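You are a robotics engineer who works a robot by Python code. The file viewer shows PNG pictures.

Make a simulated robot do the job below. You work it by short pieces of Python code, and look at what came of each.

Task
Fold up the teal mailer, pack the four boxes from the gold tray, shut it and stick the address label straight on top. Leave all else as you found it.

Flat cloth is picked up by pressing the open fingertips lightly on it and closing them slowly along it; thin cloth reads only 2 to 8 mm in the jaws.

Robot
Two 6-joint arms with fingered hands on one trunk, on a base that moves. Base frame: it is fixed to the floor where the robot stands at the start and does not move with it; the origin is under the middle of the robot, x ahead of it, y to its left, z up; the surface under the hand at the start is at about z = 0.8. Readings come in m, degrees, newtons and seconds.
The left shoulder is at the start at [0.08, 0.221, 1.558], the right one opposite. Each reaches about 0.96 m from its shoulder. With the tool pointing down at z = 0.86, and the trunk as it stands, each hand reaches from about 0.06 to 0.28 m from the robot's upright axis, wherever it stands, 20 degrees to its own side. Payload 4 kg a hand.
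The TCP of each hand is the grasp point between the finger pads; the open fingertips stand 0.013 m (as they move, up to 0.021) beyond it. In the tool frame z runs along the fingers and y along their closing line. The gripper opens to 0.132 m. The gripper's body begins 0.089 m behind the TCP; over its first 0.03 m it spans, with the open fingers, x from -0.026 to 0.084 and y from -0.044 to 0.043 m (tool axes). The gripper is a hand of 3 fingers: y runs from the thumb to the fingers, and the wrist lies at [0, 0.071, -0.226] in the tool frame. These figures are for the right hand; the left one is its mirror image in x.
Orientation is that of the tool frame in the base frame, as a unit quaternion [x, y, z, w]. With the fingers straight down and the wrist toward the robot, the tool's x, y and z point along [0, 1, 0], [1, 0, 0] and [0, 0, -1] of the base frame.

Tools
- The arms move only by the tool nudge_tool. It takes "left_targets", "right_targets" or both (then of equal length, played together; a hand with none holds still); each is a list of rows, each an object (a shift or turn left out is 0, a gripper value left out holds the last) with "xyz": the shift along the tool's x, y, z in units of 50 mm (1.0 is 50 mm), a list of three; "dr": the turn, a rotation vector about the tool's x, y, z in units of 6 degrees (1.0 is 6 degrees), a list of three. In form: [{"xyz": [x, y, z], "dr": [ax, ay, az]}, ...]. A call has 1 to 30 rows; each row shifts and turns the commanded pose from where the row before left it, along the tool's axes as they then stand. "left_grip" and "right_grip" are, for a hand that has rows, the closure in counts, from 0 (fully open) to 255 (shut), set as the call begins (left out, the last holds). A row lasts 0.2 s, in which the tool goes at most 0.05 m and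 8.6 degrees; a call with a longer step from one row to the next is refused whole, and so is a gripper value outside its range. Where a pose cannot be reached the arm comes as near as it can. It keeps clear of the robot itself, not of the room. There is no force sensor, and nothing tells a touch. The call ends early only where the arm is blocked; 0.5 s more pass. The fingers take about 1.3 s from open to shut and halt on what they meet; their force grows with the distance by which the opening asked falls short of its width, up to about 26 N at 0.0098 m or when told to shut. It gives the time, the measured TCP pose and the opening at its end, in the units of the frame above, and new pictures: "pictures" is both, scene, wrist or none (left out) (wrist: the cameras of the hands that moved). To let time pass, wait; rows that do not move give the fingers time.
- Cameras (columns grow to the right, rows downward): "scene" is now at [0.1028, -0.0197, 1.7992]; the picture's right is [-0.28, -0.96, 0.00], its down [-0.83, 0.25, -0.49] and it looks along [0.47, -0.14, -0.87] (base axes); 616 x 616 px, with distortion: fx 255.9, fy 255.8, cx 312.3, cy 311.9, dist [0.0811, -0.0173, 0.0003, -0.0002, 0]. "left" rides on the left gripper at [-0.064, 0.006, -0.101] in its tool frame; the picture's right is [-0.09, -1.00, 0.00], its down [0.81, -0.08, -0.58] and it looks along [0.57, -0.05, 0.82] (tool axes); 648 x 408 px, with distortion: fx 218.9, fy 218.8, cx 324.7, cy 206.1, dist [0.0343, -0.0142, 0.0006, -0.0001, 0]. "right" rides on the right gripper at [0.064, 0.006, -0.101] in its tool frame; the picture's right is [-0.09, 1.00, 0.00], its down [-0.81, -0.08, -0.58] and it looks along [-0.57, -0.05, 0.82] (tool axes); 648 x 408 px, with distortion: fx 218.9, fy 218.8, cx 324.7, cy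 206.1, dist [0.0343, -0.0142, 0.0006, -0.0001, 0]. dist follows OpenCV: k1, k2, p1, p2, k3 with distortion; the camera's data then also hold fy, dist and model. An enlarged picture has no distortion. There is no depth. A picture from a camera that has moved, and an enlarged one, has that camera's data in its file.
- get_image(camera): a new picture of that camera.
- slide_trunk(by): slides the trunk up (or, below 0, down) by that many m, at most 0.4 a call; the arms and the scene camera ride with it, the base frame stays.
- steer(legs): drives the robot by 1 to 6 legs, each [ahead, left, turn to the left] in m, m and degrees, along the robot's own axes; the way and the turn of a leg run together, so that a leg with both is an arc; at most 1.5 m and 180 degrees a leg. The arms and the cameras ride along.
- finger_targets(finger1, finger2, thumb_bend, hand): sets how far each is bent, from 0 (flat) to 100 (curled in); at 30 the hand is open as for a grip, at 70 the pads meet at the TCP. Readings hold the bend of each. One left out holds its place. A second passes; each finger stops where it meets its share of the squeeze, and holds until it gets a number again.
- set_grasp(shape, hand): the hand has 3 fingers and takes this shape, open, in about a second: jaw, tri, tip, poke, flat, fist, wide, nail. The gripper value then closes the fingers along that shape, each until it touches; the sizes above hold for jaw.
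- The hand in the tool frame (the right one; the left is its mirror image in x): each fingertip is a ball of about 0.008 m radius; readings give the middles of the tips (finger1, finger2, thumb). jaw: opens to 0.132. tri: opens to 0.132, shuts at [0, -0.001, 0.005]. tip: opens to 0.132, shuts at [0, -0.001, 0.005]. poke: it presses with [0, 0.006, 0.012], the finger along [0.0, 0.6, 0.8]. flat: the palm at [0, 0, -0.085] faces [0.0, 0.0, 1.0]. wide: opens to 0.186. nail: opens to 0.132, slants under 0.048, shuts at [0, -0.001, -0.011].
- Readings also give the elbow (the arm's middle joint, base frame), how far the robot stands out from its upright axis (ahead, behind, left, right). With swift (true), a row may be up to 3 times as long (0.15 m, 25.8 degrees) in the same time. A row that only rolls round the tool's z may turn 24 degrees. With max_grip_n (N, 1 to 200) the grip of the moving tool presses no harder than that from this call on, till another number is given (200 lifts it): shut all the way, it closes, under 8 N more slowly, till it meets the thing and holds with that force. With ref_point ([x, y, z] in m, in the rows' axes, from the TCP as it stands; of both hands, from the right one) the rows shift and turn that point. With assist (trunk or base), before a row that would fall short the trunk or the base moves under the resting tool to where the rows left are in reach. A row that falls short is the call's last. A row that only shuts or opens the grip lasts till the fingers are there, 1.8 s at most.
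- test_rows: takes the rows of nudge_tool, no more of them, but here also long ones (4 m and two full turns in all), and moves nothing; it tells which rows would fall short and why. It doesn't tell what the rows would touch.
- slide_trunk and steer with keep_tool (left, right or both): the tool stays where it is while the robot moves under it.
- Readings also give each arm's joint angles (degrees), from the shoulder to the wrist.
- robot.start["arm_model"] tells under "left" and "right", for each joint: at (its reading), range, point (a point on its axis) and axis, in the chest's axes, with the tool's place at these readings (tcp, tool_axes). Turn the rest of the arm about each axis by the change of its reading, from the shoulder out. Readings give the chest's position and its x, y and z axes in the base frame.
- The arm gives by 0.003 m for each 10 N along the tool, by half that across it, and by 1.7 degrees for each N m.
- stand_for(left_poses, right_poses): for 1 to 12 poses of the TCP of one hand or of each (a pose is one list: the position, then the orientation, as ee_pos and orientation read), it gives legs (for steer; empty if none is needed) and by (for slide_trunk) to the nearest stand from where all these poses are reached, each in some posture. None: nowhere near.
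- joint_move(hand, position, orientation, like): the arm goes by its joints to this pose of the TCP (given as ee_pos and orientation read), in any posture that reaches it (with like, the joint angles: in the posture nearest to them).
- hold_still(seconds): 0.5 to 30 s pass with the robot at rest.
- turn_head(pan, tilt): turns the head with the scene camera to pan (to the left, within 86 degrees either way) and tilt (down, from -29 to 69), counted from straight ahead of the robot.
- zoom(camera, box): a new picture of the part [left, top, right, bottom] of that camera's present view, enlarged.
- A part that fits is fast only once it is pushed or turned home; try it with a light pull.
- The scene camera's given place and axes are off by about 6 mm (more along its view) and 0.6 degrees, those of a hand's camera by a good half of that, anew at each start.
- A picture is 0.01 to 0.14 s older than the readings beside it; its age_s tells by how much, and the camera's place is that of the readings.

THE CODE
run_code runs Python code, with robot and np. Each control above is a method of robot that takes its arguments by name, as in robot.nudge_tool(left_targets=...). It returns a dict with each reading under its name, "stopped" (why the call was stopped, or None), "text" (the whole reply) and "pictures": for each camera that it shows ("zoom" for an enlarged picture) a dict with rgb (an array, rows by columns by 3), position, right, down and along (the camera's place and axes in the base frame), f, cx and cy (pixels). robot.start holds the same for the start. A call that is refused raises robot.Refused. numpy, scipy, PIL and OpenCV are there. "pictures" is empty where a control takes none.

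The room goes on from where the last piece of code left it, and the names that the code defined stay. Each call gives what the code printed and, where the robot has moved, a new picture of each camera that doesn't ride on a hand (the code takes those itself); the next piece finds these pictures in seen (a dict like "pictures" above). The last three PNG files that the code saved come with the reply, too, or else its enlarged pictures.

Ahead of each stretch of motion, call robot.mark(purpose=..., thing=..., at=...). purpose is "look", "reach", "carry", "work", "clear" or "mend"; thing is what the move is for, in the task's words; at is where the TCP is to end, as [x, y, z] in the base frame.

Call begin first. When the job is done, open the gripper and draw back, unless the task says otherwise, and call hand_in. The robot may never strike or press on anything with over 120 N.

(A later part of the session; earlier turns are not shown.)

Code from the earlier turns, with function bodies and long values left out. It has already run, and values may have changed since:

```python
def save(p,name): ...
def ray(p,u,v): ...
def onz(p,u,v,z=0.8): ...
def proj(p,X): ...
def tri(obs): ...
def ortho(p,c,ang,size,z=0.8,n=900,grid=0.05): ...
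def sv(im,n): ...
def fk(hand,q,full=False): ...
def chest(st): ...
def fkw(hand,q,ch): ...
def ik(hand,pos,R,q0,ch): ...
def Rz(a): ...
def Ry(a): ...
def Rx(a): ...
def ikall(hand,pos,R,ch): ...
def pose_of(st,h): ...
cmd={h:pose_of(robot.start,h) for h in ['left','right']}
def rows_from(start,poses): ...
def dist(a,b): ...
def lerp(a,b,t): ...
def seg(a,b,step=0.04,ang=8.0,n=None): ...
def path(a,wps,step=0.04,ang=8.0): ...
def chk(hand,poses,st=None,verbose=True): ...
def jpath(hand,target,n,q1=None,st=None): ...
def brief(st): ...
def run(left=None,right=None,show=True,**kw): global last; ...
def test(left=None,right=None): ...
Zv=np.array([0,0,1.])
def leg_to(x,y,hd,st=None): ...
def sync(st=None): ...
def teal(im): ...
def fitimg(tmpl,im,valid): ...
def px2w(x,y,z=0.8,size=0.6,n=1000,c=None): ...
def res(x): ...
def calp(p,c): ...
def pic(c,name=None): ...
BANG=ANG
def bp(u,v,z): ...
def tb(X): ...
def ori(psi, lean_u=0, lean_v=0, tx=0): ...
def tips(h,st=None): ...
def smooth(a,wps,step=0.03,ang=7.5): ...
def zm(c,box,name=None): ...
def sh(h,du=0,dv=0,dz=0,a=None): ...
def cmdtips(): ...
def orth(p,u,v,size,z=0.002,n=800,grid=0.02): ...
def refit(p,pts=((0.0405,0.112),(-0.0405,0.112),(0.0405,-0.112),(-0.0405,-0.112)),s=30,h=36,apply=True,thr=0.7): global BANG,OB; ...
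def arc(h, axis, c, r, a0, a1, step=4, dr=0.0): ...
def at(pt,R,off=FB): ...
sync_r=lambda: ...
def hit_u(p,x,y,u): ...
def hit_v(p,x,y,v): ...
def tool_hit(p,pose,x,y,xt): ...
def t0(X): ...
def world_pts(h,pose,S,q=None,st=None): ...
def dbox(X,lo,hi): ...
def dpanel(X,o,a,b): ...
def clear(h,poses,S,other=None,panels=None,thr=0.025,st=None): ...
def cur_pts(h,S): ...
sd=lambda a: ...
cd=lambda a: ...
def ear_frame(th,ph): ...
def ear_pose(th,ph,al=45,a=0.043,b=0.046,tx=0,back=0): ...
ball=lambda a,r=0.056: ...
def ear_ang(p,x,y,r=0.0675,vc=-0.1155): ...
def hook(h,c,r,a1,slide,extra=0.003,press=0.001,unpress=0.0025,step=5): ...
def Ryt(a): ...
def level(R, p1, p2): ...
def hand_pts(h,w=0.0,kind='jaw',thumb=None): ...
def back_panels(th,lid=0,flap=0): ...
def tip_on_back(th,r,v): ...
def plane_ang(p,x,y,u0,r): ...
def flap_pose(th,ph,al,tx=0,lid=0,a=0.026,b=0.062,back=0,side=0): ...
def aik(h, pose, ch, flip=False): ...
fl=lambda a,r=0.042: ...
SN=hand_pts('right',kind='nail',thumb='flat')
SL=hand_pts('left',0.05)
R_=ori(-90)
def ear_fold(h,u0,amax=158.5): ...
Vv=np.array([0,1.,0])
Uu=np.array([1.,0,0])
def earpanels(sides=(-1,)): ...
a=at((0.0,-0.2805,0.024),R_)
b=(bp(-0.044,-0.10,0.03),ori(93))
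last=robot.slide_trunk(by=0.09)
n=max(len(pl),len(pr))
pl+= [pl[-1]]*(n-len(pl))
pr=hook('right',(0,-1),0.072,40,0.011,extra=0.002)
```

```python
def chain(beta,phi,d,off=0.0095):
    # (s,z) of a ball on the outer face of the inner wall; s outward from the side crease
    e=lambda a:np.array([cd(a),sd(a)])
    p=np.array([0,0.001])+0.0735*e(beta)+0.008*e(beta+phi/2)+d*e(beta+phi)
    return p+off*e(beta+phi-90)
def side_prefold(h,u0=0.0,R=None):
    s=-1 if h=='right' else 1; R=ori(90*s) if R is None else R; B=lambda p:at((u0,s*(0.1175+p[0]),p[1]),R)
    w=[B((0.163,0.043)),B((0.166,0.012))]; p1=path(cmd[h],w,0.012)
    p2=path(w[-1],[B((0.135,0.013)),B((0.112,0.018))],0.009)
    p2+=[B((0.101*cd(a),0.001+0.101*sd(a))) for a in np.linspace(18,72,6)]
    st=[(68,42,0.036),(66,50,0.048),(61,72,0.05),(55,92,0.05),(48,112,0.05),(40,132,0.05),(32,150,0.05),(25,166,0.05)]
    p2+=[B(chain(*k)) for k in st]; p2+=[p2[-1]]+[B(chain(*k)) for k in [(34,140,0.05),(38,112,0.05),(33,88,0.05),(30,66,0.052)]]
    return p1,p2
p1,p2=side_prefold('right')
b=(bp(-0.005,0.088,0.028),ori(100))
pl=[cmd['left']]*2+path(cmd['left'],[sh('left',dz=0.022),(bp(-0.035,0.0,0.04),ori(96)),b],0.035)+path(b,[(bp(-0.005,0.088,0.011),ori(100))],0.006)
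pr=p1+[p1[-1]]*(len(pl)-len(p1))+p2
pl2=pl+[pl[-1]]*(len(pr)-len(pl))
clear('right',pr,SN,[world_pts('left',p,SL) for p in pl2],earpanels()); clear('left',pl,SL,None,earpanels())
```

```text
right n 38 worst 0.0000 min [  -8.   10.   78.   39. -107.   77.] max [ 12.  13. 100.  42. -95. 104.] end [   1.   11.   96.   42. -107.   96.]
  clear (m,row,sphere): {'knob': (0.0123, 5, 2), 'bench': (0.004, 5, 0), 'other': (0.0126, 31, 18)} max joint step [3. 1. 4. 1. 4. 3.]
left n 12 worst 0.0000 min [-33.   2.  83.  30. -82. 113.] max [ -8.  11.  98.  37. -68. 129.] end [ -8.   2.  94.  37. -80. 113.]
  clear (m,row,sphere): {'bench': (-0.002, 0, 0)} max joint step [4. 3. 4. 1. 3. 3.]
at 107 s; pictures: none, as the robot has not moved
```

```python
k=len(pr)-13
r=run(pl,pr[:k]); rest=pr[k:]; print(tips('right'))
R5=pic('right','a.png'); zs=zm('scene',[250,280,410,440],'b.png')
```

```text
left [0.6523 0.2249 0.8166] err [-3.1 -2.8  5.6] 0.1deg w 0.0512 bend [55.0, 56.0, 54.0] q [-9.2, 1.3, 0.0, 96.2, 36.2, -80.0, 114.1]
right [0.6018 0.0191 0.8869] err [-1.5 -1.5  0.8] 0.2deg w 0.1115 bend [67.0, 68.0, 12.0] q [-3.8, 10.0, 0.0, 97.2, 41.6, -104.4, 99.8]
t 113.0 stopped None
[[ 0.0113 -0.1482  0.0982]
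 [-0.0122 -0.1486  0.0992]
 [-0.0014 -0.0231  0.1018]]
at 113 s; pictures: scene, a.png, b.png
```

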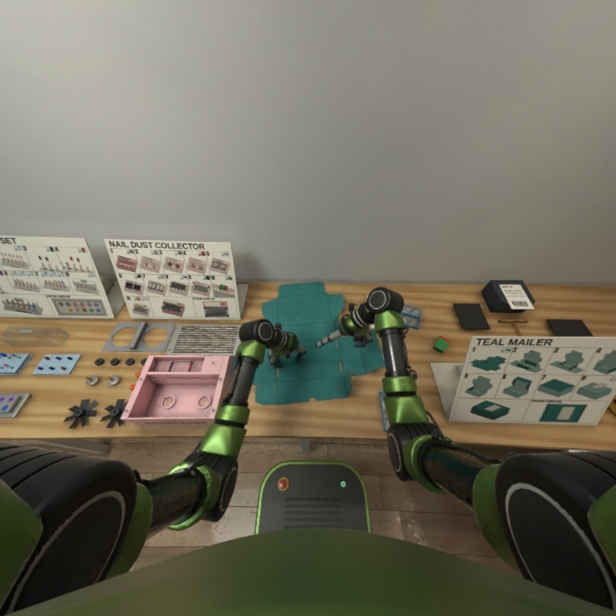

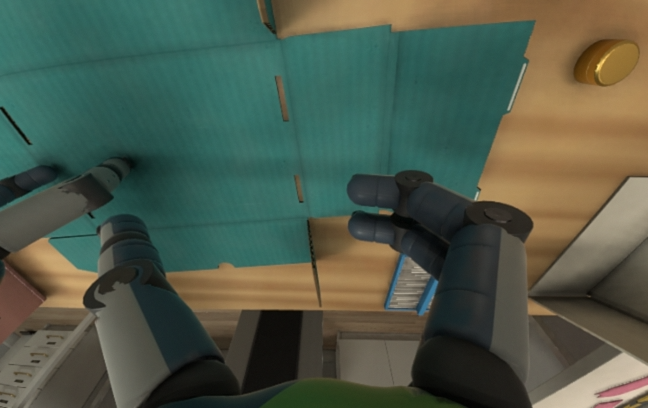

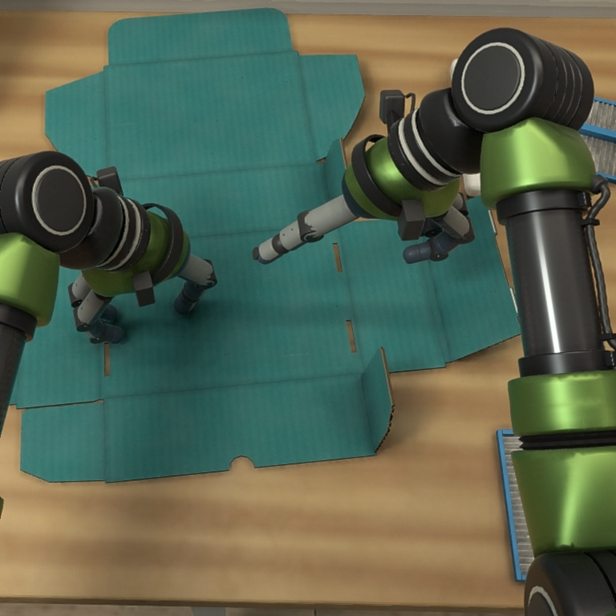

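```python
zs=zm('scene',[195,265,425,445]); sv(orth(zs,0.05,0.03,0.72,n=1200,grid=0.05),'a.png')
refit(zs,pts=[(0.0405,-0.112),(-0.0405,-0.112),(-0.143,0),(-0.133,0.187),(0.26,0.17)],thr=0.85,s=60,h=30,apply=False)
zr=zm('right',[330,0,600,220],'b.png')
```

```text
(0.0405, -0.112) 0.99 1.2 10.8
(-0.0405, -0.112) 0.99 0.6 10.8
(-0.143, 0) 1.00 0.6 10.8
(-0.133, 0.187) 1.00 0.6 10.8
Traceback (most recent call last):
  File "code79", line 3, in <module>
    refit(zs,pts=[(0.0405,-0.112),(-0.0405,-0.112),(-0.143,0),(-0.133,0.187),(0.26,0.17)],thr=0.85,s=60,h=30,apply=False)
    ~~~~~^^^^^^^^^^^^^^^^^^^^^^^^^^^^^^^^^^^^^^^^^^^^^^^^^^^^^^^^^^^^^^^^^^^^^^^^^^^^^^^^^^^^^^^^^^^^^^^^^^^^^^^^^^^^^^^^
  File "code34", line 8, in refit
    m=cv2.matchTemplate(t[y-h-s:y+h+s+1,x-h-s:x+h+s+1],TEMt[y-h:y+h+1,x-h:x+h+1],cv2.TM_CCOEFF_NORMED); _,mx,_,(a,b)=cv2.minMaxLoc(m)
cv2.error: OpenCV(4.12.0) /io/opencv/modules/imgproc/src/templmatch.cpp:1179: error: (-215:Assertion failed) _img.size().height <= _templ.size().height && _img.size().width <= _templ.size().width in function 'matchTemplate'
at 113 s; pictures: a.png
```

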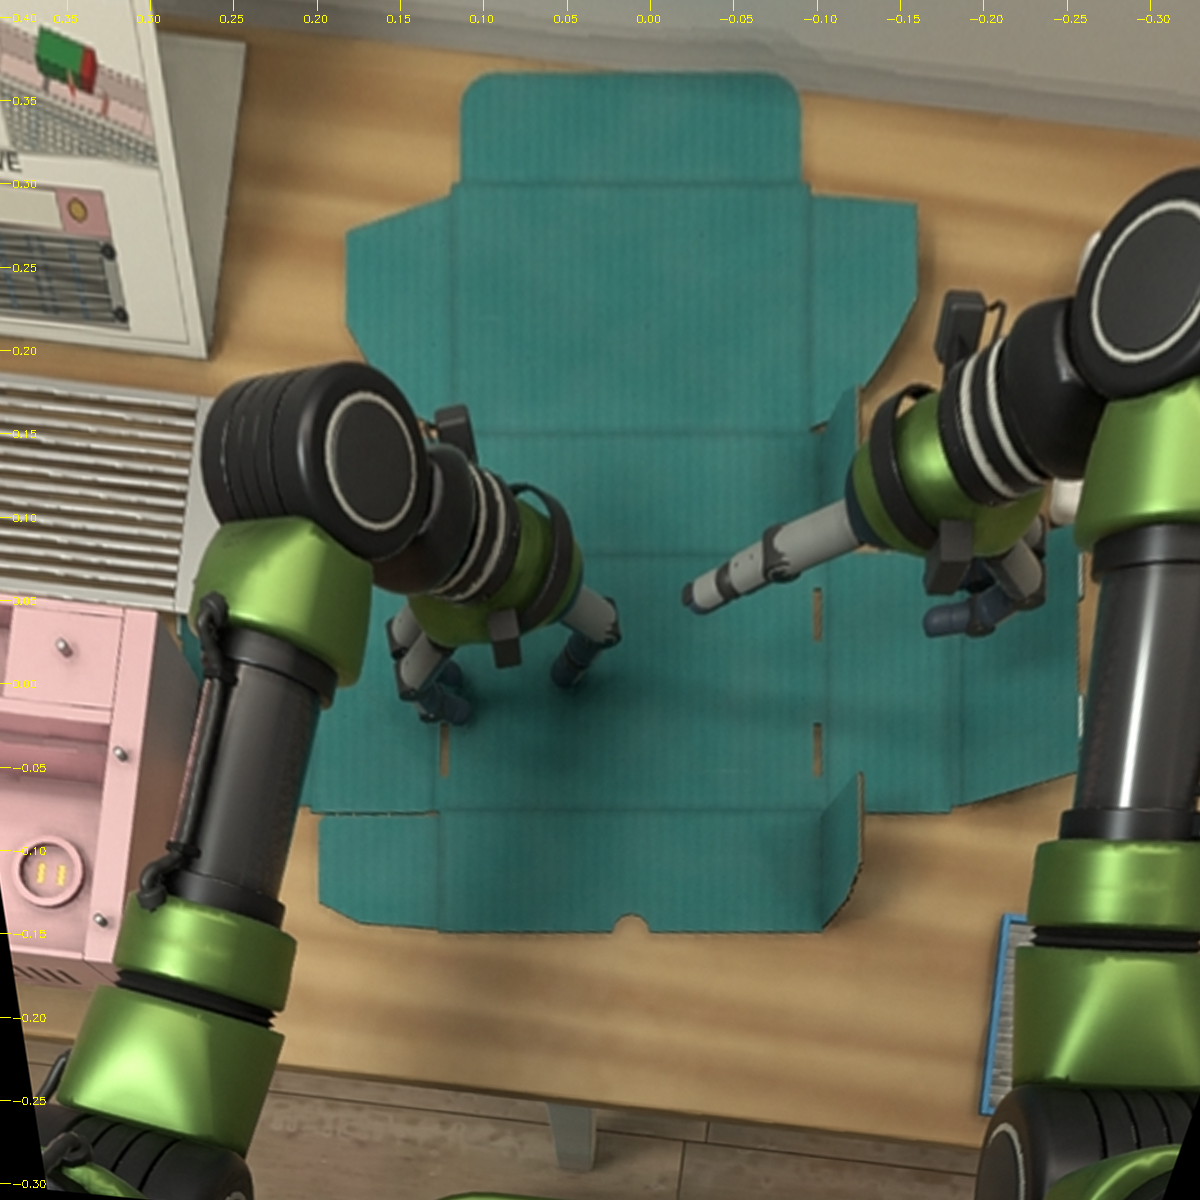

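```python
refit(zs,pts=[(0.0405,-0.112),(-0.0405,-0.112),(-0.143,0),(-0.133,0.187)],thr=0.85)
zr=zm('right',[330,0,600,220],'b.png')
print('inner wall far corner',hit_u(R5,534,21,0.070),'spine',onz(R5,391,25,0.802),tb(onz(R5,391,25,0.802)),tb(onz(R5,398,32,0.802)))
print(tb(tri([(R5,534,21),(zs,*proj(zs,hit_u(R5,534,21,0.070)*0+bp(*hit_u(R5,534,21,0.070)))[0])])[0]))
R_=ori(-90); B=lambda p,R=R_,u=0.0:at((u,-(0.1175+p[0]),p[1]),R)
pr=path(cmd['right'],[B((0.14,0.088)),B((0.156,0.06)),B((0.154,0.03))],0.028)+path(B((0.154,0.03)),[B((0.125,0.031)),B((0.104,0.042))],0.011)
clear('right',pr,SN,cur_pts('left',SL),earpanels())
```

```text
(0.0405, -0.112) 0.99 1.2 10.8
(-0.0405, -0.112) 0.99 0.6 10.8
(-0.143, 0) 1.00 0.6 10.8
(-0.133, 0.187) 1.00 0.6 10.8
turn 0.04 shift [0.0007 0.0109]
inner wall far corner [ 0.07   -0.2239  0.0866] spine [ 0.6638 -0.055   0.802 ] [ 0.0776 -0.1931  0.002 ] [ 0.0735 -0.198   0.002 ]
[ 0.07   -0.2239  0.0865]
right n 14 worst 0.0000 min [  -1.   11.   82.   40. -110.   81.] max [  10.   13.   95.   42. -102.   97.] end [   4.   11.   87.   40. -102.   88.]
  clear (m,row,sphere): {'bench': (0.022, 7, 0)} max joint step [3. 1. 3. 1. 2. 3.]
at 113 s; pictures: b.png
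```

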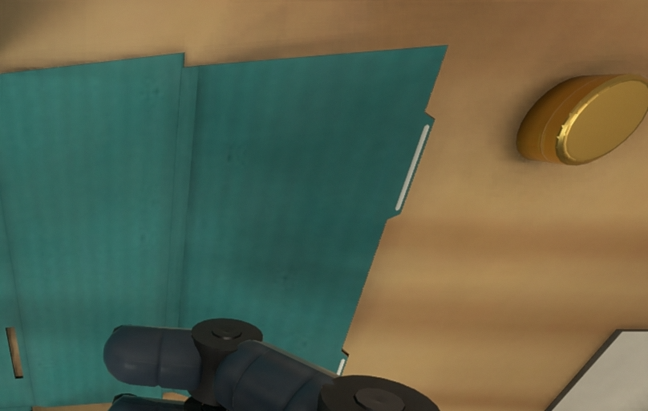

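```python
def circ(p,x,y,vc,zc,r):
    o=tb(p['position']); d=Rz(-BANG)@ray(p,x,y); t=np.linspace(0.03,1.3,12700); X=o+np.outer(t,d); rr=np.hypot(X[:,1]-vc,X[:,2]-zc)
    i=np.where(np.diff(np.sign(rr-r))!=0)[0]; return [(X[k].round(4),round(float(np.degrees(np.arctan2(X[k,2]-zc,abs(X[k,1])-abs(vc)))),1)) for k in i]
print(circ(R5,534,21,-0.196,0.002,0.073)); print(circ(zs,*proj(zs,bp(-0.053-0.0007,-0.2567-0.0109,0.002))[0],-0.196,0.002,0.073))
print(hit_u(zs,*proj(zs,bp(-0.053-0.0007,-0.2567-0.0109,0.002))[0],-0.0705))
```

```text
[(array([ 0.0705, -0.2485,  0.0527]), 44.0), (array([ 0.0707, -0.2604,  0.0364]), 28.2)]
[(array([-0.0725, -0.2516,  0.0493]), 40.4), (array([-0.0523, -0.2689, -0.0017]), -2.9)]
[-0.0705 -0.2533  0.0443]
at 113 s; pictures: none, as the robot has not moved
```

```python
robot.mark(purpose='mend',thing='right side wall of the teal mailer',at=pr[-1][0].tolist())
r=run(None,pr,show=False)
r=run(None,[cmd['right']]*8,right_grip=255,max_grip_n=12); print(tips('right'),last['right_fingertips'])
R5=pic('right','a.png')
```

```text
left [0.6534 0.2269 0.8165] err [-2.  -0.8  5.5] 0.4deg w 0.0452 bend [57.0, 56.0, 57.0] q [-9.1, 1.3, 0.0, 96.2, 36.1, -80.0, 114.0]
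right [ 0.5862 -0.0414  0.8316] err [-1.4 -2.   0.6] 0.2deg w 0.0033 bend [72.0, 71.0, 64.0] q [4.1, 10.1, 0.0, 87.8, 40.5, -102.5, 87.5]
t 123.0 stopped None
[[ 0.0115 -0.2153  0.0434]
 [-0.0127 -0.216   0.0439]
 [-0.0011 -0.2009  0.0467]] [[0.0123, 0.0147, -0.0119], [-0.0119, 0.0153, -0.0123], [-0.0003, 0.0002, -0.0151]]
at 123 s; pictures: scene, a.png
```

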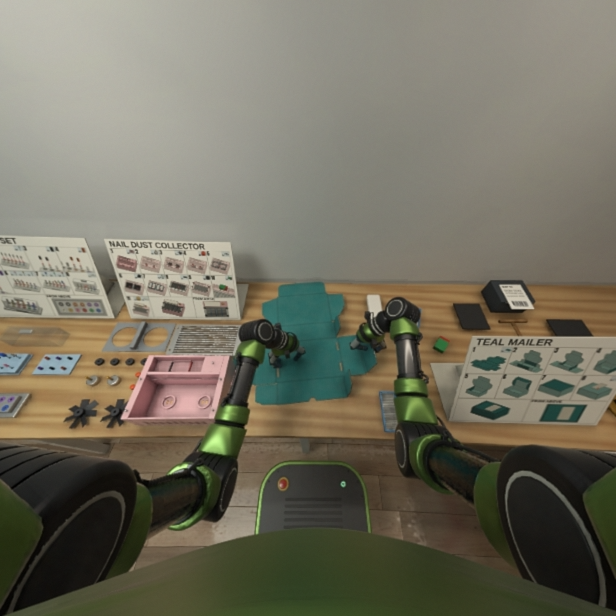

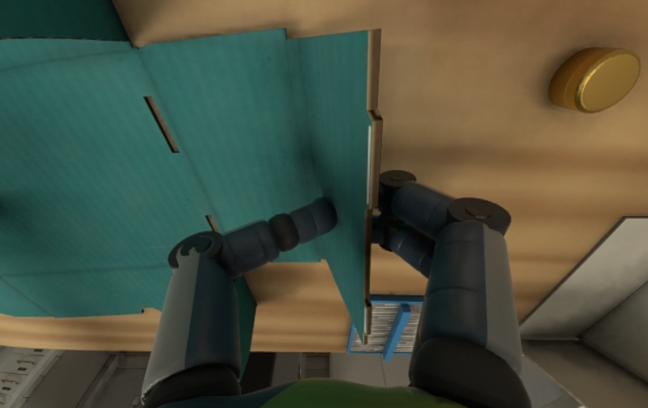

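```python
P_side0=cmd['right']
sp=lambda b:(P_side0[0]+Rz(BANG)@np.array([0,0.0765*(1-cd(b)),0.0765*sd(b)]),P_side0[1])
pr=[sp(b) for b in np.linspace(6,76,9)]
robot.mark(purpose='work',thing='right side wall of the teal mailer',at=pr[-1][0].tolist())
r=run(None,pr); R5=pic('right','a.png'); print(tips('right'),tips('left'))
zs=zm('scene',[250,280,410,440],'b.png')
```

```text
left [0.6541 0.2242 0.8166] err [-1.3 -3.5  5.6] 0.5deg w 0.0458 bend [57.0, 55.0, 57.0] q [-8.9, 1.2, 0.0, 96.4, 36.7, -80.0, 113.8]
right [0.6014 0.0146 0.9052] err [-1.6 -1.9 -0. ] 0.2deg w 0.0007 bend [72.0, 72.0, 64.0] q [-3.3, 10.7, 0.0, 99.6, 42.1, -107.0, 101.5]
t 125.3 stopped None
[[ 0.0106 -0.1567  0.1171]
 [-0.0132 -0.1578  0.1159]
 [-0.0013 -0.1417  0.1191]] [[ 0.0007  0.1048  0.0111]
 [-0.0238  0.1029  0.0107]
 [-0.0006  0.0452  0.0135]]
at 125 s; pictures: scene, a.png, b.png
```

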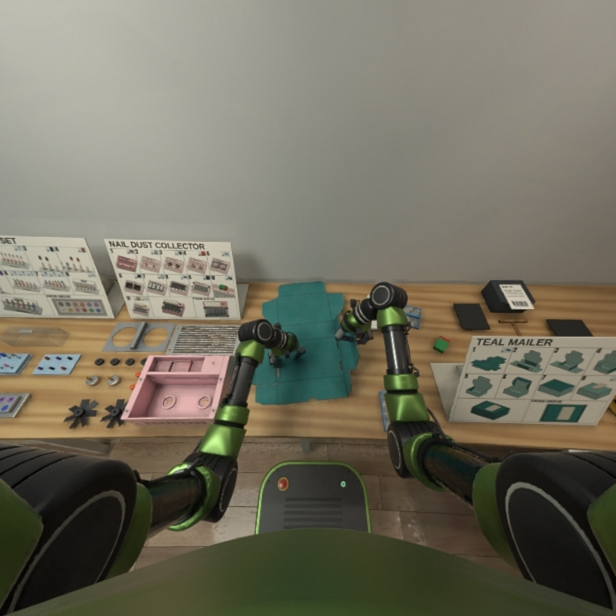

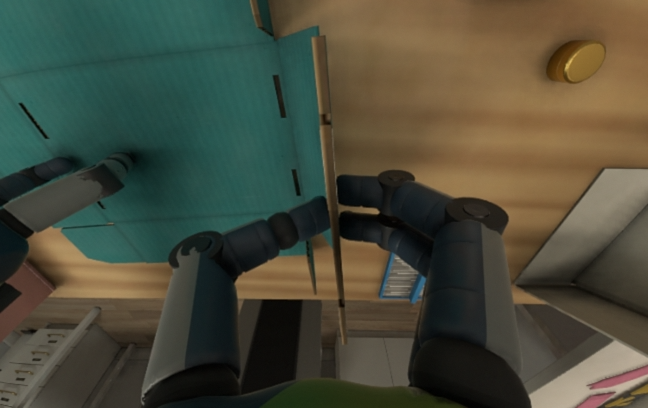

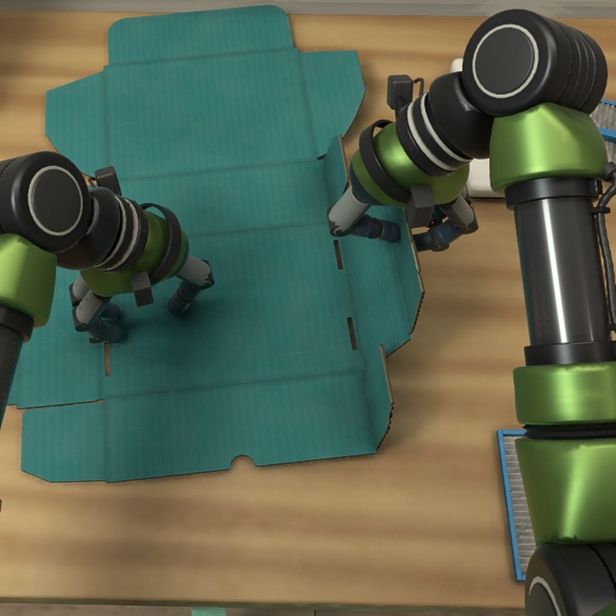

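```python
pr=[sp(b) for b in np.linspace(66,33,4)]
r=run(None,pr,show=False)
last=robot.finger_targets(thumb_bend=0,hand='right'); print(last['right_fingertips'],tips('right'))
R5=pic('right','a.png'); zs=zm('scene',[250,280,410,440],'b.png')
refit(zs,pts=[(0.0405,-0.112),(-0.0405,-0.112),(-0.143,0),(-0.133,0.187)],thr=0.85)
```

```text
[[0.0124, 0.0137, -0.0103], [-0.0122, 0.015, -0.0105], [-0.0004, -0.0512, 0.0008]] [[ 0.0139 -0.203   0.0834]
 [-0.0107 -0.2044  0.0837]
 [ 0.0009 -0.1381  0.0725]]
(0.0405, -0.112) 1.00 0.6 0.0
(-0.0405, -0.112) 0.99 0.0 -0.6
(-0.143, 0) 1.00 0.0 -0.6
(-0.133, 0.187) 0.99 0.0 -0.6
turn 0.09 shift [ 0.0001 -0.0003]
at 128 s; pictures: scene, a.png, b.png
```

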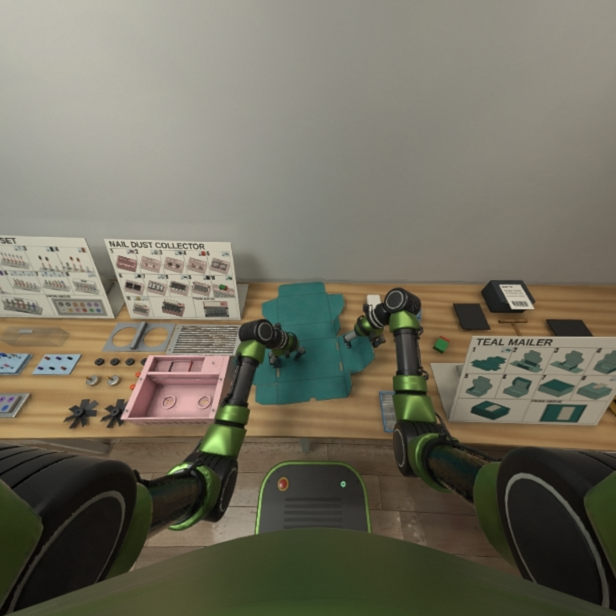

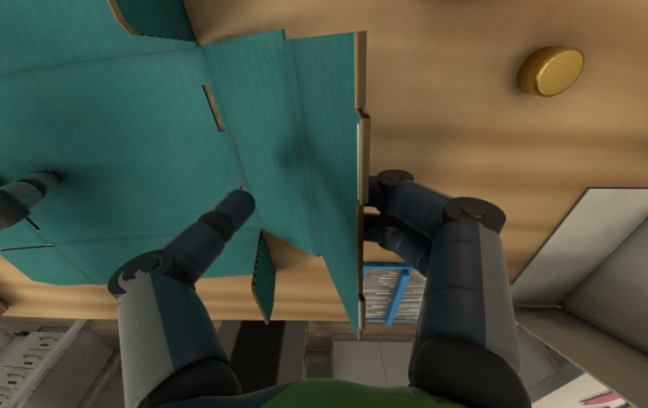

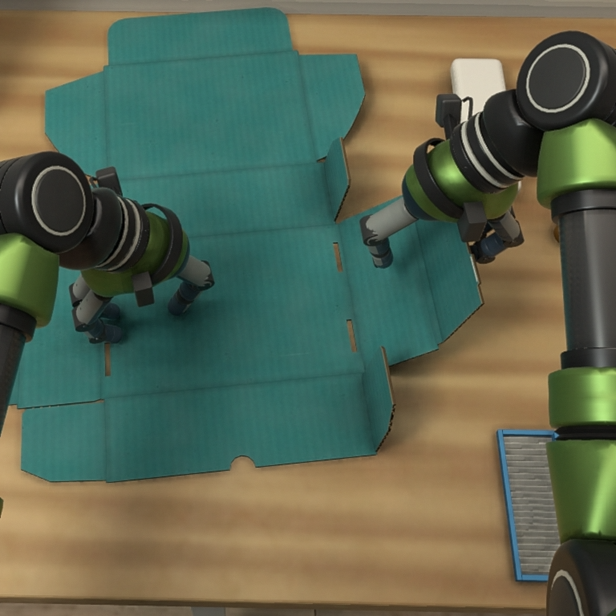

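```python
FB2=np.array([0,0.0145,-0.0105]); B2=lambda p,R=R_,u=0.0:at((u,-(0.1175+p[0]),p[1]),R,FB2)
st=[(34,55,0.047),(35,70,0.048),(35,86,0.048),(34,102,0.048),(33,118,0.048),(31,134,0.048),(29,150,0.048),(27,162,0.048),(25,171,0.048)]
pr=[B2(chain(*k)) for k in st]; pr+=[pr[-1]]+[B2(chain(*k)) for k in [(28,150,0.048),(31,122,0.048),(32,95,0.048),(32,72,0.05),(32,55,0.052)]]
clear('right',pr,SN,cur_pts('left',SL),earpanels())
r=run(None,pr[:10],show=False); pic('right','c.png')
r=run(None,pr[10:]); R5=pic('right','a.png'); zs=zm('scene',[250,280,410,440],'b.png')
```

```text
right n 15 worst 0.0000 min [  -7.   10.   87.   40. -107.   95.] max [  2.  11.  96.  42. -95.  99.] end [   2.   11.   95.   42. -107.   95.]
  clear (m,row,sphere): {'other': (0.0123, 6, 18)} max joint step [3. 0. 3. 1. 4. 2.]
left [0.6531 0.2255 0.8167] err [-2.3 -2.2  5.7] 0.3deg w 0.046 bend [57.0, 56.0, 57.0] q [-9.1, 1.2, 0.0, 96.2, 36.1, -80.0, 114.0]
right [ 0.5917 -0.0252  0.8884] err [-0.7 -1.5  0.6] 0.2deg w 0.0967 bend [72.0, 71.0, 22.0] q [2.0, 10.8, 0.0, 96.5, 42.2, -108.1, 95.5]
t 132.0 stopped None
at 132 s; pictures: scene, c.png, a.png, b.png
```

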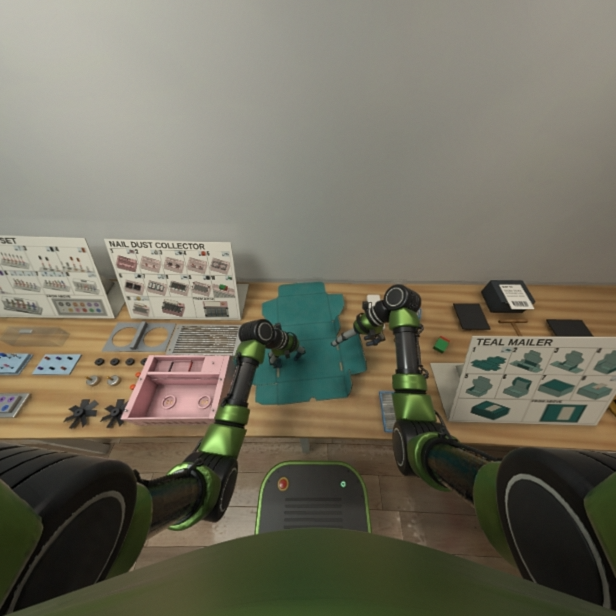

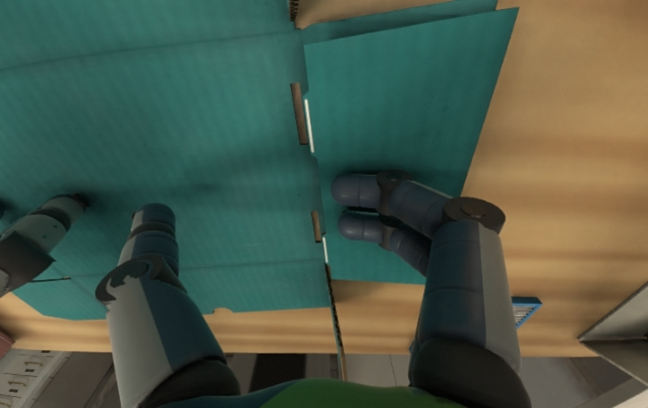

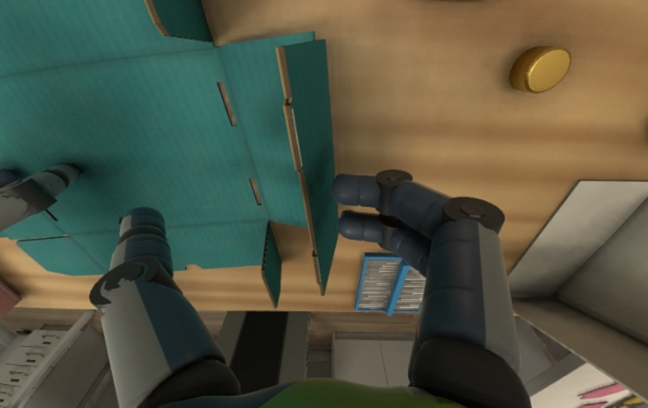

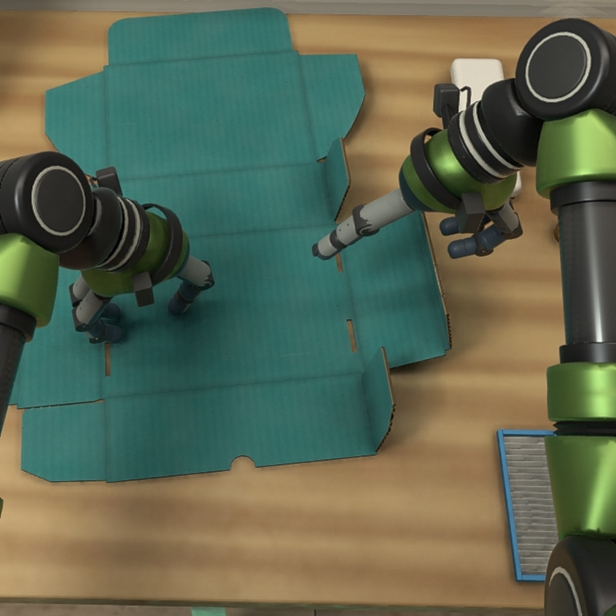

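```python
X,e=tri([(zs,446,355),(R5,307,227)]); print('spine',tb(X),e)
X,e=tri([(zs,448,315),(R5,323,294)]); print('tip',tb(X),e)
print(circ(zs,446,355,-0.1175,0.001,0.0735))
Ln=pic('left','a.png'); sv(orth(Ln,-0.02,0.2,0.34,grid=0.02),'b.png'); zm('scene',[130,290,290,450],'c.png');
```

```text
spine [-0.0753 -0.1738  0.03  ] [0.01322439606905358, 0.013224396069053491]
tip [-0.0723 -0.1777  0.1011] [7.220385695477874e-05, 7.220385695476557e-05]
[]
at 132 s; pictures: a.png, b.png, c.png
```

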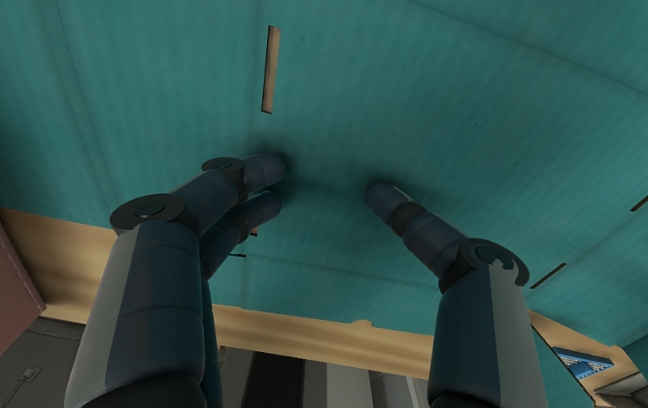

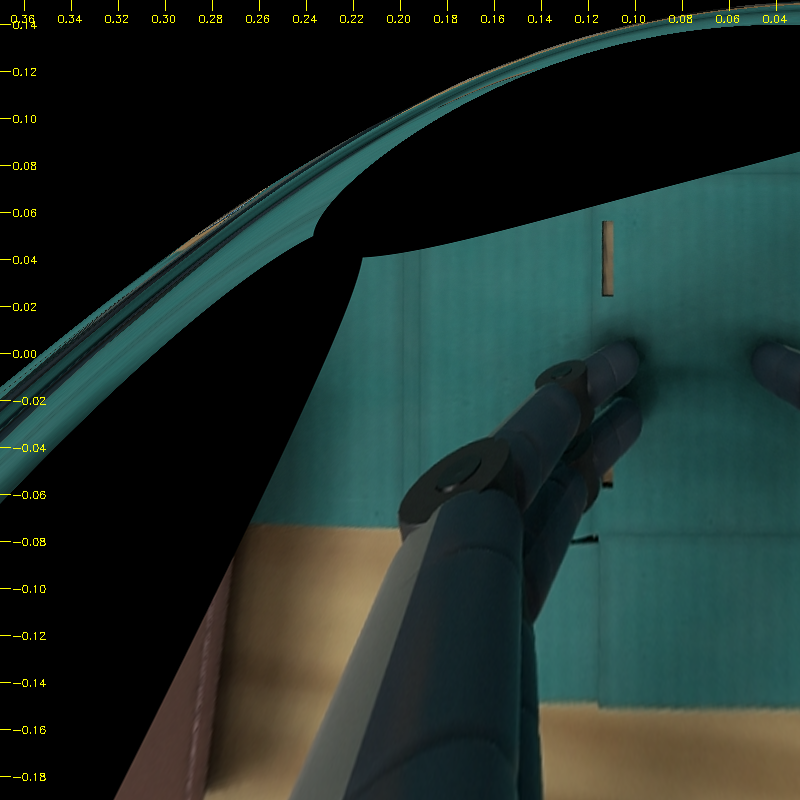

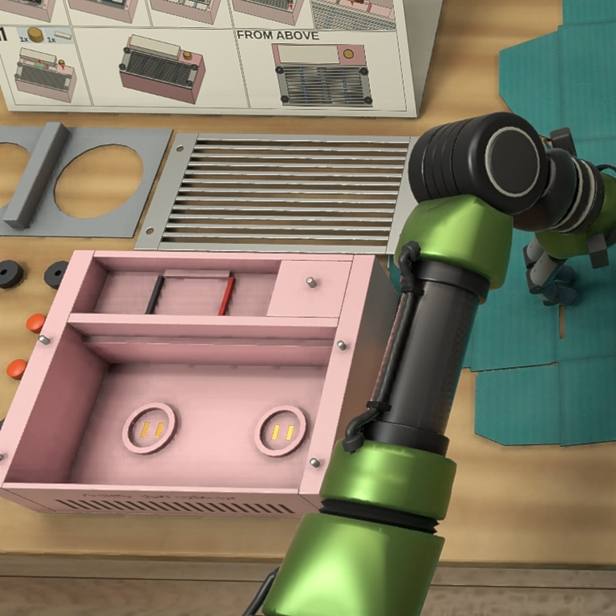

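```python
SNL=hand_pts('left',kind='nail',thumb='flat'); SR=hand_pts('right',0.05)
def sidepanel(s,beta,phi):
    e=lambda a:np.array([0,s*cd(a),sd(a)]); o=np.array([-0.0765,s*0.1175,0.001]); o2=o+0.0735*e(beta)+0.008*e(beta+phi/2)+np.array([0.005,0,0])
    return {'outer%+d'%s:(o,0.153*Uu,0.0735*e(beta)),'inner%+d'%s:(o2,0.143*Uu,0.073*e(beta+phi))}
PN={**earpanels(),**sidepanel(-1,22,78)}
Rh=ori(-95); b=(bp(0.048,-0.058,0.03),Rh)
pr=path(cmd['right'],[sh('right',dz=0.035)],0.018)+path(sh('right',dz=0.035),[(bp(0.03,-0.085,0.118),Rh),(bp(0.046,-0.06,0.07),Rh),b],0.03)+path(b,[(bp(0.048,-0.058,0.011),Rh)],0.006)
RL_=ori(90)
up=sh('left',dz=0.024)
pl=path(cmd['left'],[up],0.008)+path(up,[(bp(0.06,0.14,0.06),ori(95)),at((0.108,0.199,0.055),RL_)],0.025)
n=max(len(pl),len(pr)); pl+= [pl[-1]]*(n-len(pl))
clear('right',pr,SR,[world_pts('left',p,SL) for p in pl],PN); clear('left',pl,SL,None,PN)
robot.mark(purpose='reach',thing='left back ear of the teal mailer',at=at((0.108,0.199,0.009),RL_)[0].tolist())
r=run(None,pr[:2],show=False)
r=run(pl,pr[2:],right_grip=158,max_grip_n=200)
last=robot.set_grasp(shape='nail',hand='left')
a=at((0.108,0.199,0.042),RL_)
r=run(path(cmd['left'],[a],0.003),None,left_grip=197,show=False)
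last=robot.finger_targets(thumb_bend=0,hand='left'); print(last['left_fingertips']); print(tips('right'),tips('left'))
Ln=pic('left','a.png'); sv(orth(Ln,0.1,0.18,0.2),'b.png')
```

```text
right n 14 worst 0.0000 min [ -13.   12.   74.   39. -112.   97.] max [  2.  17. 100.  43. -83. 110.] end [-13.  17.  74.  39. -83. 101.]
  clear (m,row,sphere): {'bench': (-0.002, 13, 0), 'ear+1-1': (0.0153, 13, 5), 'outer-1': (0.0149, 13, 1), 'inner-1': (0.0048, 3, 0)} max joint step [3. 1. 5. 1. 4. 3.]
left n 14 worst 0.0000 min [ -9.   2.  76.  36. -95.  94.] max [  6.  20.  98.  40. -81. 115.] end [  6.  20.  76.  40. -95.  94.]
  clear (m,row,sphere): {'bench': (0.006, 0, 0)} max joint step [3. 3. 5. 1. 3. 4.]
left [0.7886 0.2911 0.8432] err [-2.4 -1.3 -0.8] 0.3deg w 0.0502 bend [55.0, 55.0, 55.0] q [5.7, 18.7, 0.0, 78.3, 40.3, -94.9, 94.6]
right [0.6699 0.0827 0.8115] err [-1.4 -0.1  0.5] 0.4deg w 0.0503 bend [58.0, 58.0, 48.0] q [-13.5, 16.5, 0.0, 75.9, 39.2, -84.1, 101.3]
t 136.4 stopped None
[[-0.012, 0.026, -0.0119], [0.012, 0.023, -0.01], [0.0, -0.0709, 0.0017]]
[[ 0.0556 -0.0927  0.0199]
 [ 0.0325 -0.0901  0.0199]
 [ 0.0494 -0.0247  0.0207]] [[0.1188 0.2002 0.0431]
 [0.0948 0.1971 0.0411]
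 [0.1071 0.1032 0.0296]]
at 140 s; pictures: scene, a.png, b.png
```

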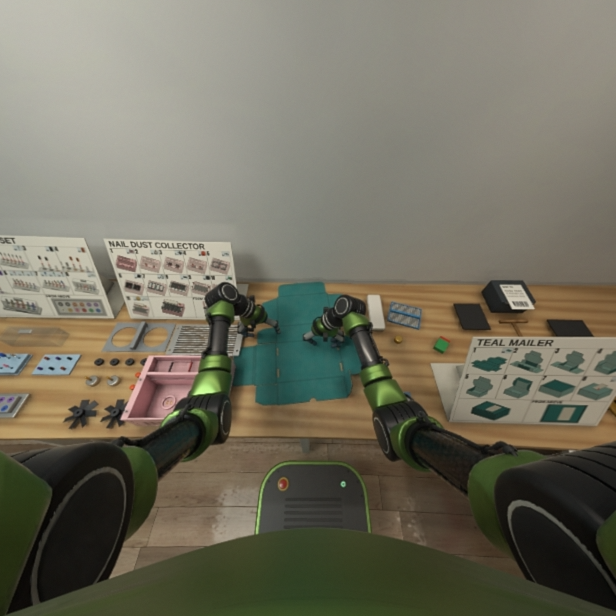

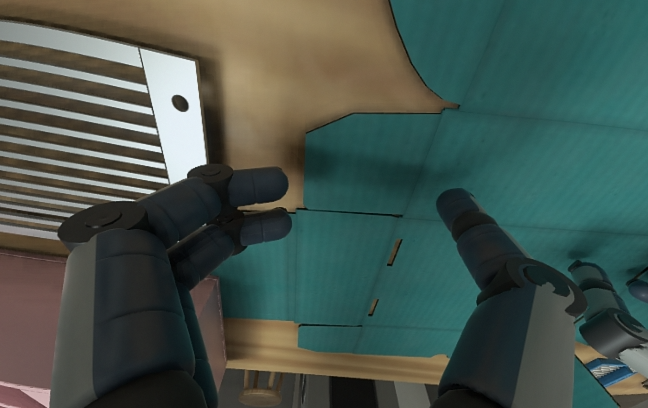

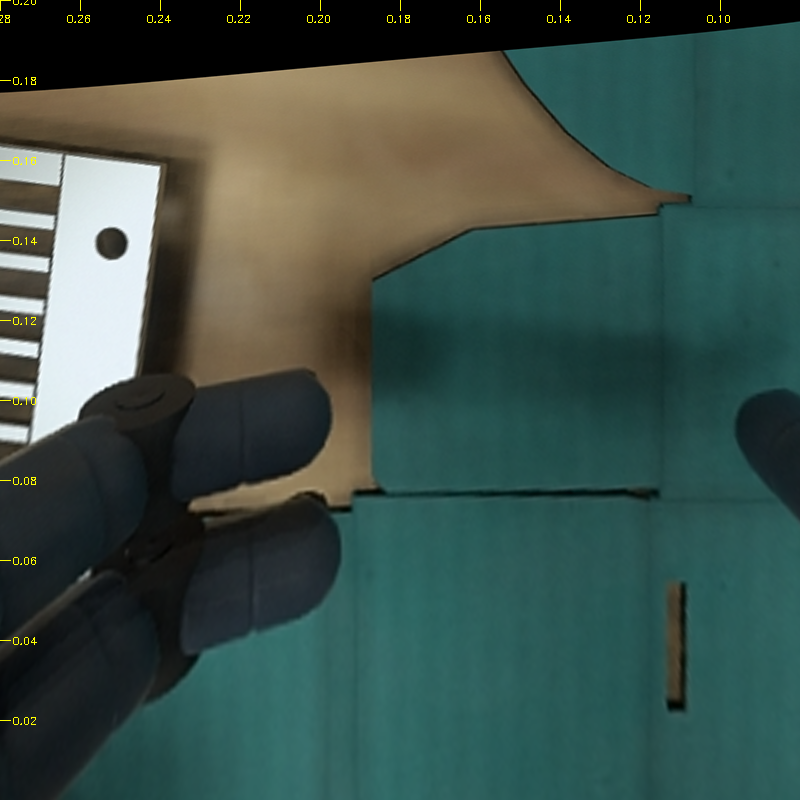

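```python
a=at((0.108,0.199,0.020),RL_)
pl=path(cmd['left'],[a],0.005)+path(a,[at((0.108,0.199,0.007),RL_)],0.004)
pr=path(cmd['right'],[(bp(0.048,-0.058,-0.001),Rh)],0.003)
r=run(pl,pr); print(tips('right'),tips('left'),last['left_fingertips'],last['right_fingertips']); zm('left',[196,130,358,262],'c.png'); pic('left','a.png');
```

```text
left [0.7895 0.291  0.7972] err [-1.5 -1.4  1.2] 0.3deg w 0.1156 bend [64.0, 65.0, 13.0] q [5.8, 19.4, 0.0, 69.3, 40.1, -88.7, 89.2]
right [0.6693 0.0822 0.8024] err [-2.  -0.6  3.4] 0.6deg w 0.0502 bend [58.0, 58.0, 48.0] q [-13.2, 16.7, 0.0, 74.2, 39.8, -82.9, 99.8]
t 142.8 stopped None
[[ 0.055  -0.0931  0.0108]
 [ 0.0319 -0.0904  0.0108]
 [ 0.0488 -0.025   0.0122]] [[0.1188 0.2001 0.0091]
 [0.0948 0.197  0.0071]
 [0.1073 0.0705 0.012 ]] [[-0.012, 0.026, -0.0119], [0.012, 0.023, -0.01], [-0.0002, -0.1036, -0.0146]] [[0.0116, 0.033, -0.0088], [-0.0116, 0.0323, -0.0087], [-0.0003, -0.0343, -0.0095]]
at 143 s; pictures: scene, c.png, a.png
```

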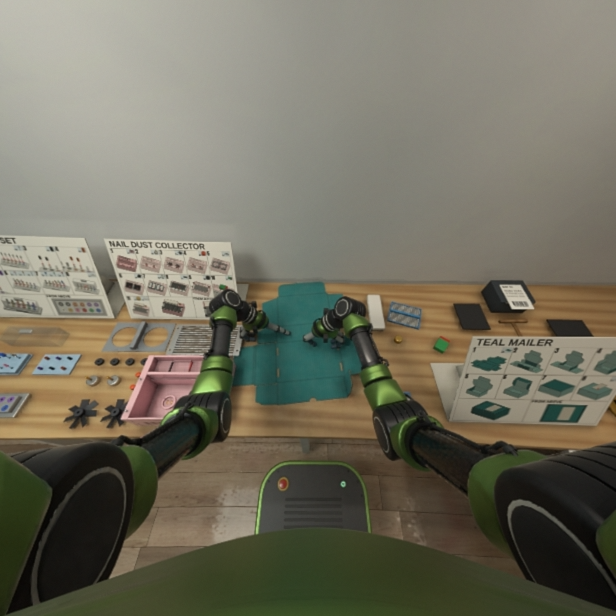

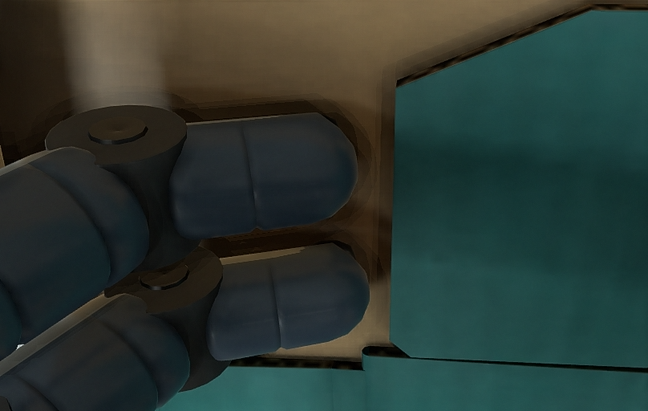

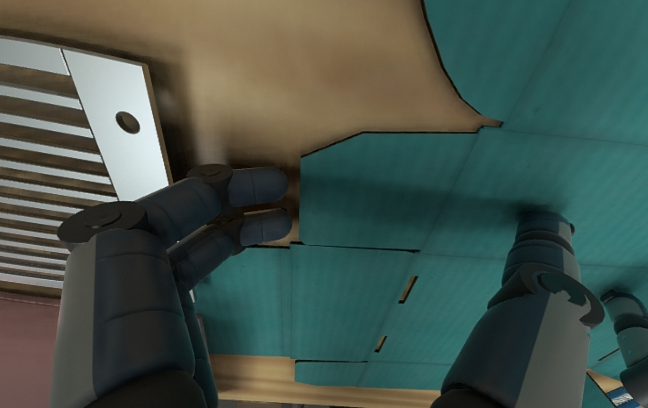

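```python
pl=hook('left',(0,1),0.0715,40,0.011,extra=0.002)
robot.mark(purpose='work',thing='left back ear of the teal mailer',at=pl[-1][0].tolist())
r=run(pl,[sh('right',dz=-0.002)]); print(tips('left'),last['left_fingertips'])
Ln=pic('left','a.png'); zs=zm('scene',[215,275,395,455],'b.png')
refit(zs,pts=[(-0.0405,-0.112),(-0.143,0),(-0.133,0.187),(-0.0405,0.112),(0.0405,0.112)],thr=0.85,apply=False)
```

```text
left [0.7827 0.2659 0.8449] err [-0.6  1.7  2.7] 0.4deg w 0.1182 bend [62.0, 61.0, 13.0] q [2.6, 19.1, 0.0, 77.7, 39.8, -92.8, 96.8]
right [0.6692 0.0817 0.8022] err [-2.1 -1.1  5.2] 0.6deg w 0.0498 bend [58.0, 58.0, 48.0] q [-13.0, 16.7, 0.0, 74.0, 39.9, -82.9, 99.6]
t 146.3 stopped None
[[0.1188 0.1768 0.0552]
 [0.0946 0.1765 0.0553]
 [0.1076 0.0444 0.0592]] [[-0.012, 0.0287, -0.0102], [0.0122, 0.0286, -0.0104], [-0.0002, -0.1036, -0.0146]]
(-0.0405, -0.112) 1.00 0.0 0.0
(-0.143, 0) 1.00 0.0 0.0
(-0.133, 0.187) 1.00 0.6 0.6
(-0.0405, 0.112) 1.00 0.6 0.0
(0.0405, 0.112) 1.00 0.0 0.0
turn -0.11 shift [ 0.0001 -0.    ]
at 146 s; pictures: scene, a.png, b.png
```

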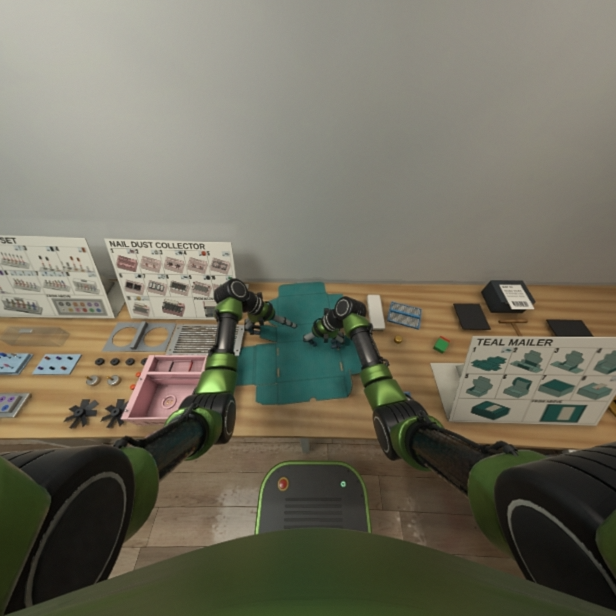

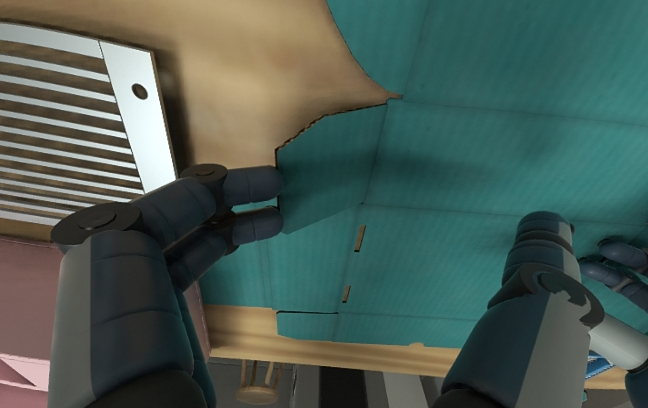

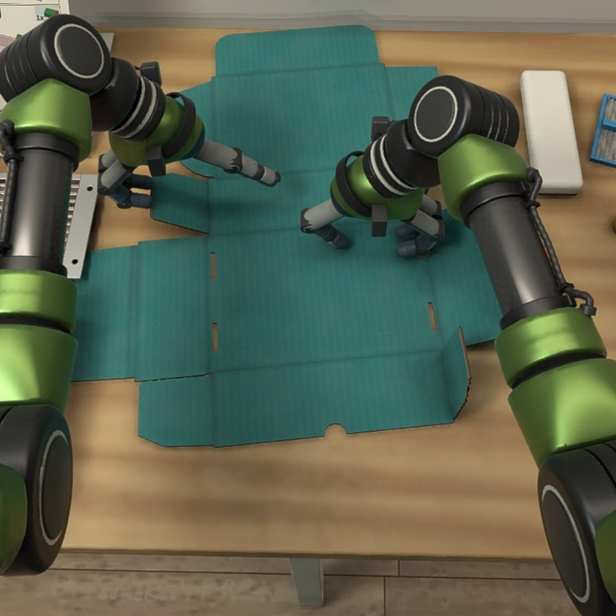

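```python
SRn=hand_pts('right',kind='nail')
pl=ear_fold('left',0.108); Rp=cur_pts('right',SRn)
clear('left',pl,SNL,Rp,PN)
```

```text
left n 21 worst 0.0000 min [ -9.  20.  65.  39. -93.  89.] max [  6.  24.  74.  40. -79. 102.] end [ -0.  21.  74.  40. -90.  98.]
  clear (m,row,sphere): {'bench': (0.004, 3, 0), 'grille': (0.022, 3, 2)} max joint step [3. 1. 5. 0. 4. 2.]
at 146 s; pictures: none, as the robot has not moved
```

```python
r=run(pl,None,show=False); pic('left','b.png')
a=at((-0.108,0.199,0.020),RL_)
pl=path(cmd['left'],[at((0.05,0.16,0.055),RL_),at((-0.09,0.196,0.045),RL_),a],0.028)+path(a,[at((-0.108,0.199,0.007),RL_)],0.004)
up=sh('right',dz=0.021); b=(bp(-0.046,-0.056,0.012),Rh)
pr=path(cmd['right'],[up],0.007)+path(up,[(bp(-0.03,-0.056,0.024),Rh),b],0.025)+path(b,[(bp(-0.046,-0.056,-0.003),Rh)],0.005)
n=max(len(pl),len(pr)); pr+= [pr[-1]]*(n-len(pr))
PN={**earpanels(),**sidepanel(-1,22,78),'earBL':earpanels((1,))['ear+1+1']}
clear('left',pl,SNL,[world_pts('right',p,SRn) for p in pr],PN); clear('right',pr,SRn,None,PN)
robot.mark(purpose='reach',thing='left front ear of the teal mailer',at=pl[-1][0].tolist())
r=run(pl,pr); print(tips('right'),tips('left')); zm('left',[196,130,358,262],'c.png'); pic('left','a.png');
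```

```text
left n 15 worst 0.0000 min [ -0. -13.  79.  40. -98.  92.] max [  6.  17. 111.  40. -91. 100.] end [  6. -13. 107.  40. -93.  92.]
  clear (m,row,sphere): {'pink': (0.022, 10, 5), 'bench': (-0.001, 14, 0), 'other': (0.0075, 1, 18), 'earBL': (0.0187, 0, 0)} max joint step [1. 4. 5. 0. 2. 2.]
right n 15 worst 0.0000 min [-15.   3.  72.  39. -87. 100.] max [-13.  18.  93.  39. -82. 106.] end [-15.   3.  91.  39. -83. 104.]
  clear (m,row,sphere): {'bench': (0.0, 10, 0), 'ear-1-1': (0.0081, 10, 14), 'ear+1-1': (0.0146, 0, 5), 'outer-1': (0.0178, 10, 2)} max joint step [0. 3. 5. 0. 1. 1.]
left [0.5805 0.3482 0.7962] err [-2.2 -1.3  0.2] 0.3deg w 0.1149 bend [64.0, 66.0, 13.0] q [5.7, -14.5, 0.0, 108.3, 40.1, -92.4, 92.6]
right [0.5797 0.1088 0.8032] err [-1.5 -0.8  6.2] 0.6deg w 0.0503 bend [58.0, 58.0, 48.0] q [-15.1, 1.9, 0.0, 92.9, 39.3, -84.8, 103.9]
t 155.2 stopped None
[[-0.0384 -0.0911  0.0117]
 [-0.0624 -0.0886  0.0117]
 [-0.0441 -0.0246  0.0131]] [[-0.0974  0.1997  0.0077]
 [-0.1215  0.1964  0.0084]
 [-0.1093  0.0703  0.0107]]
at 155 s; pictures: scene, b.png, c.png, a.png
```

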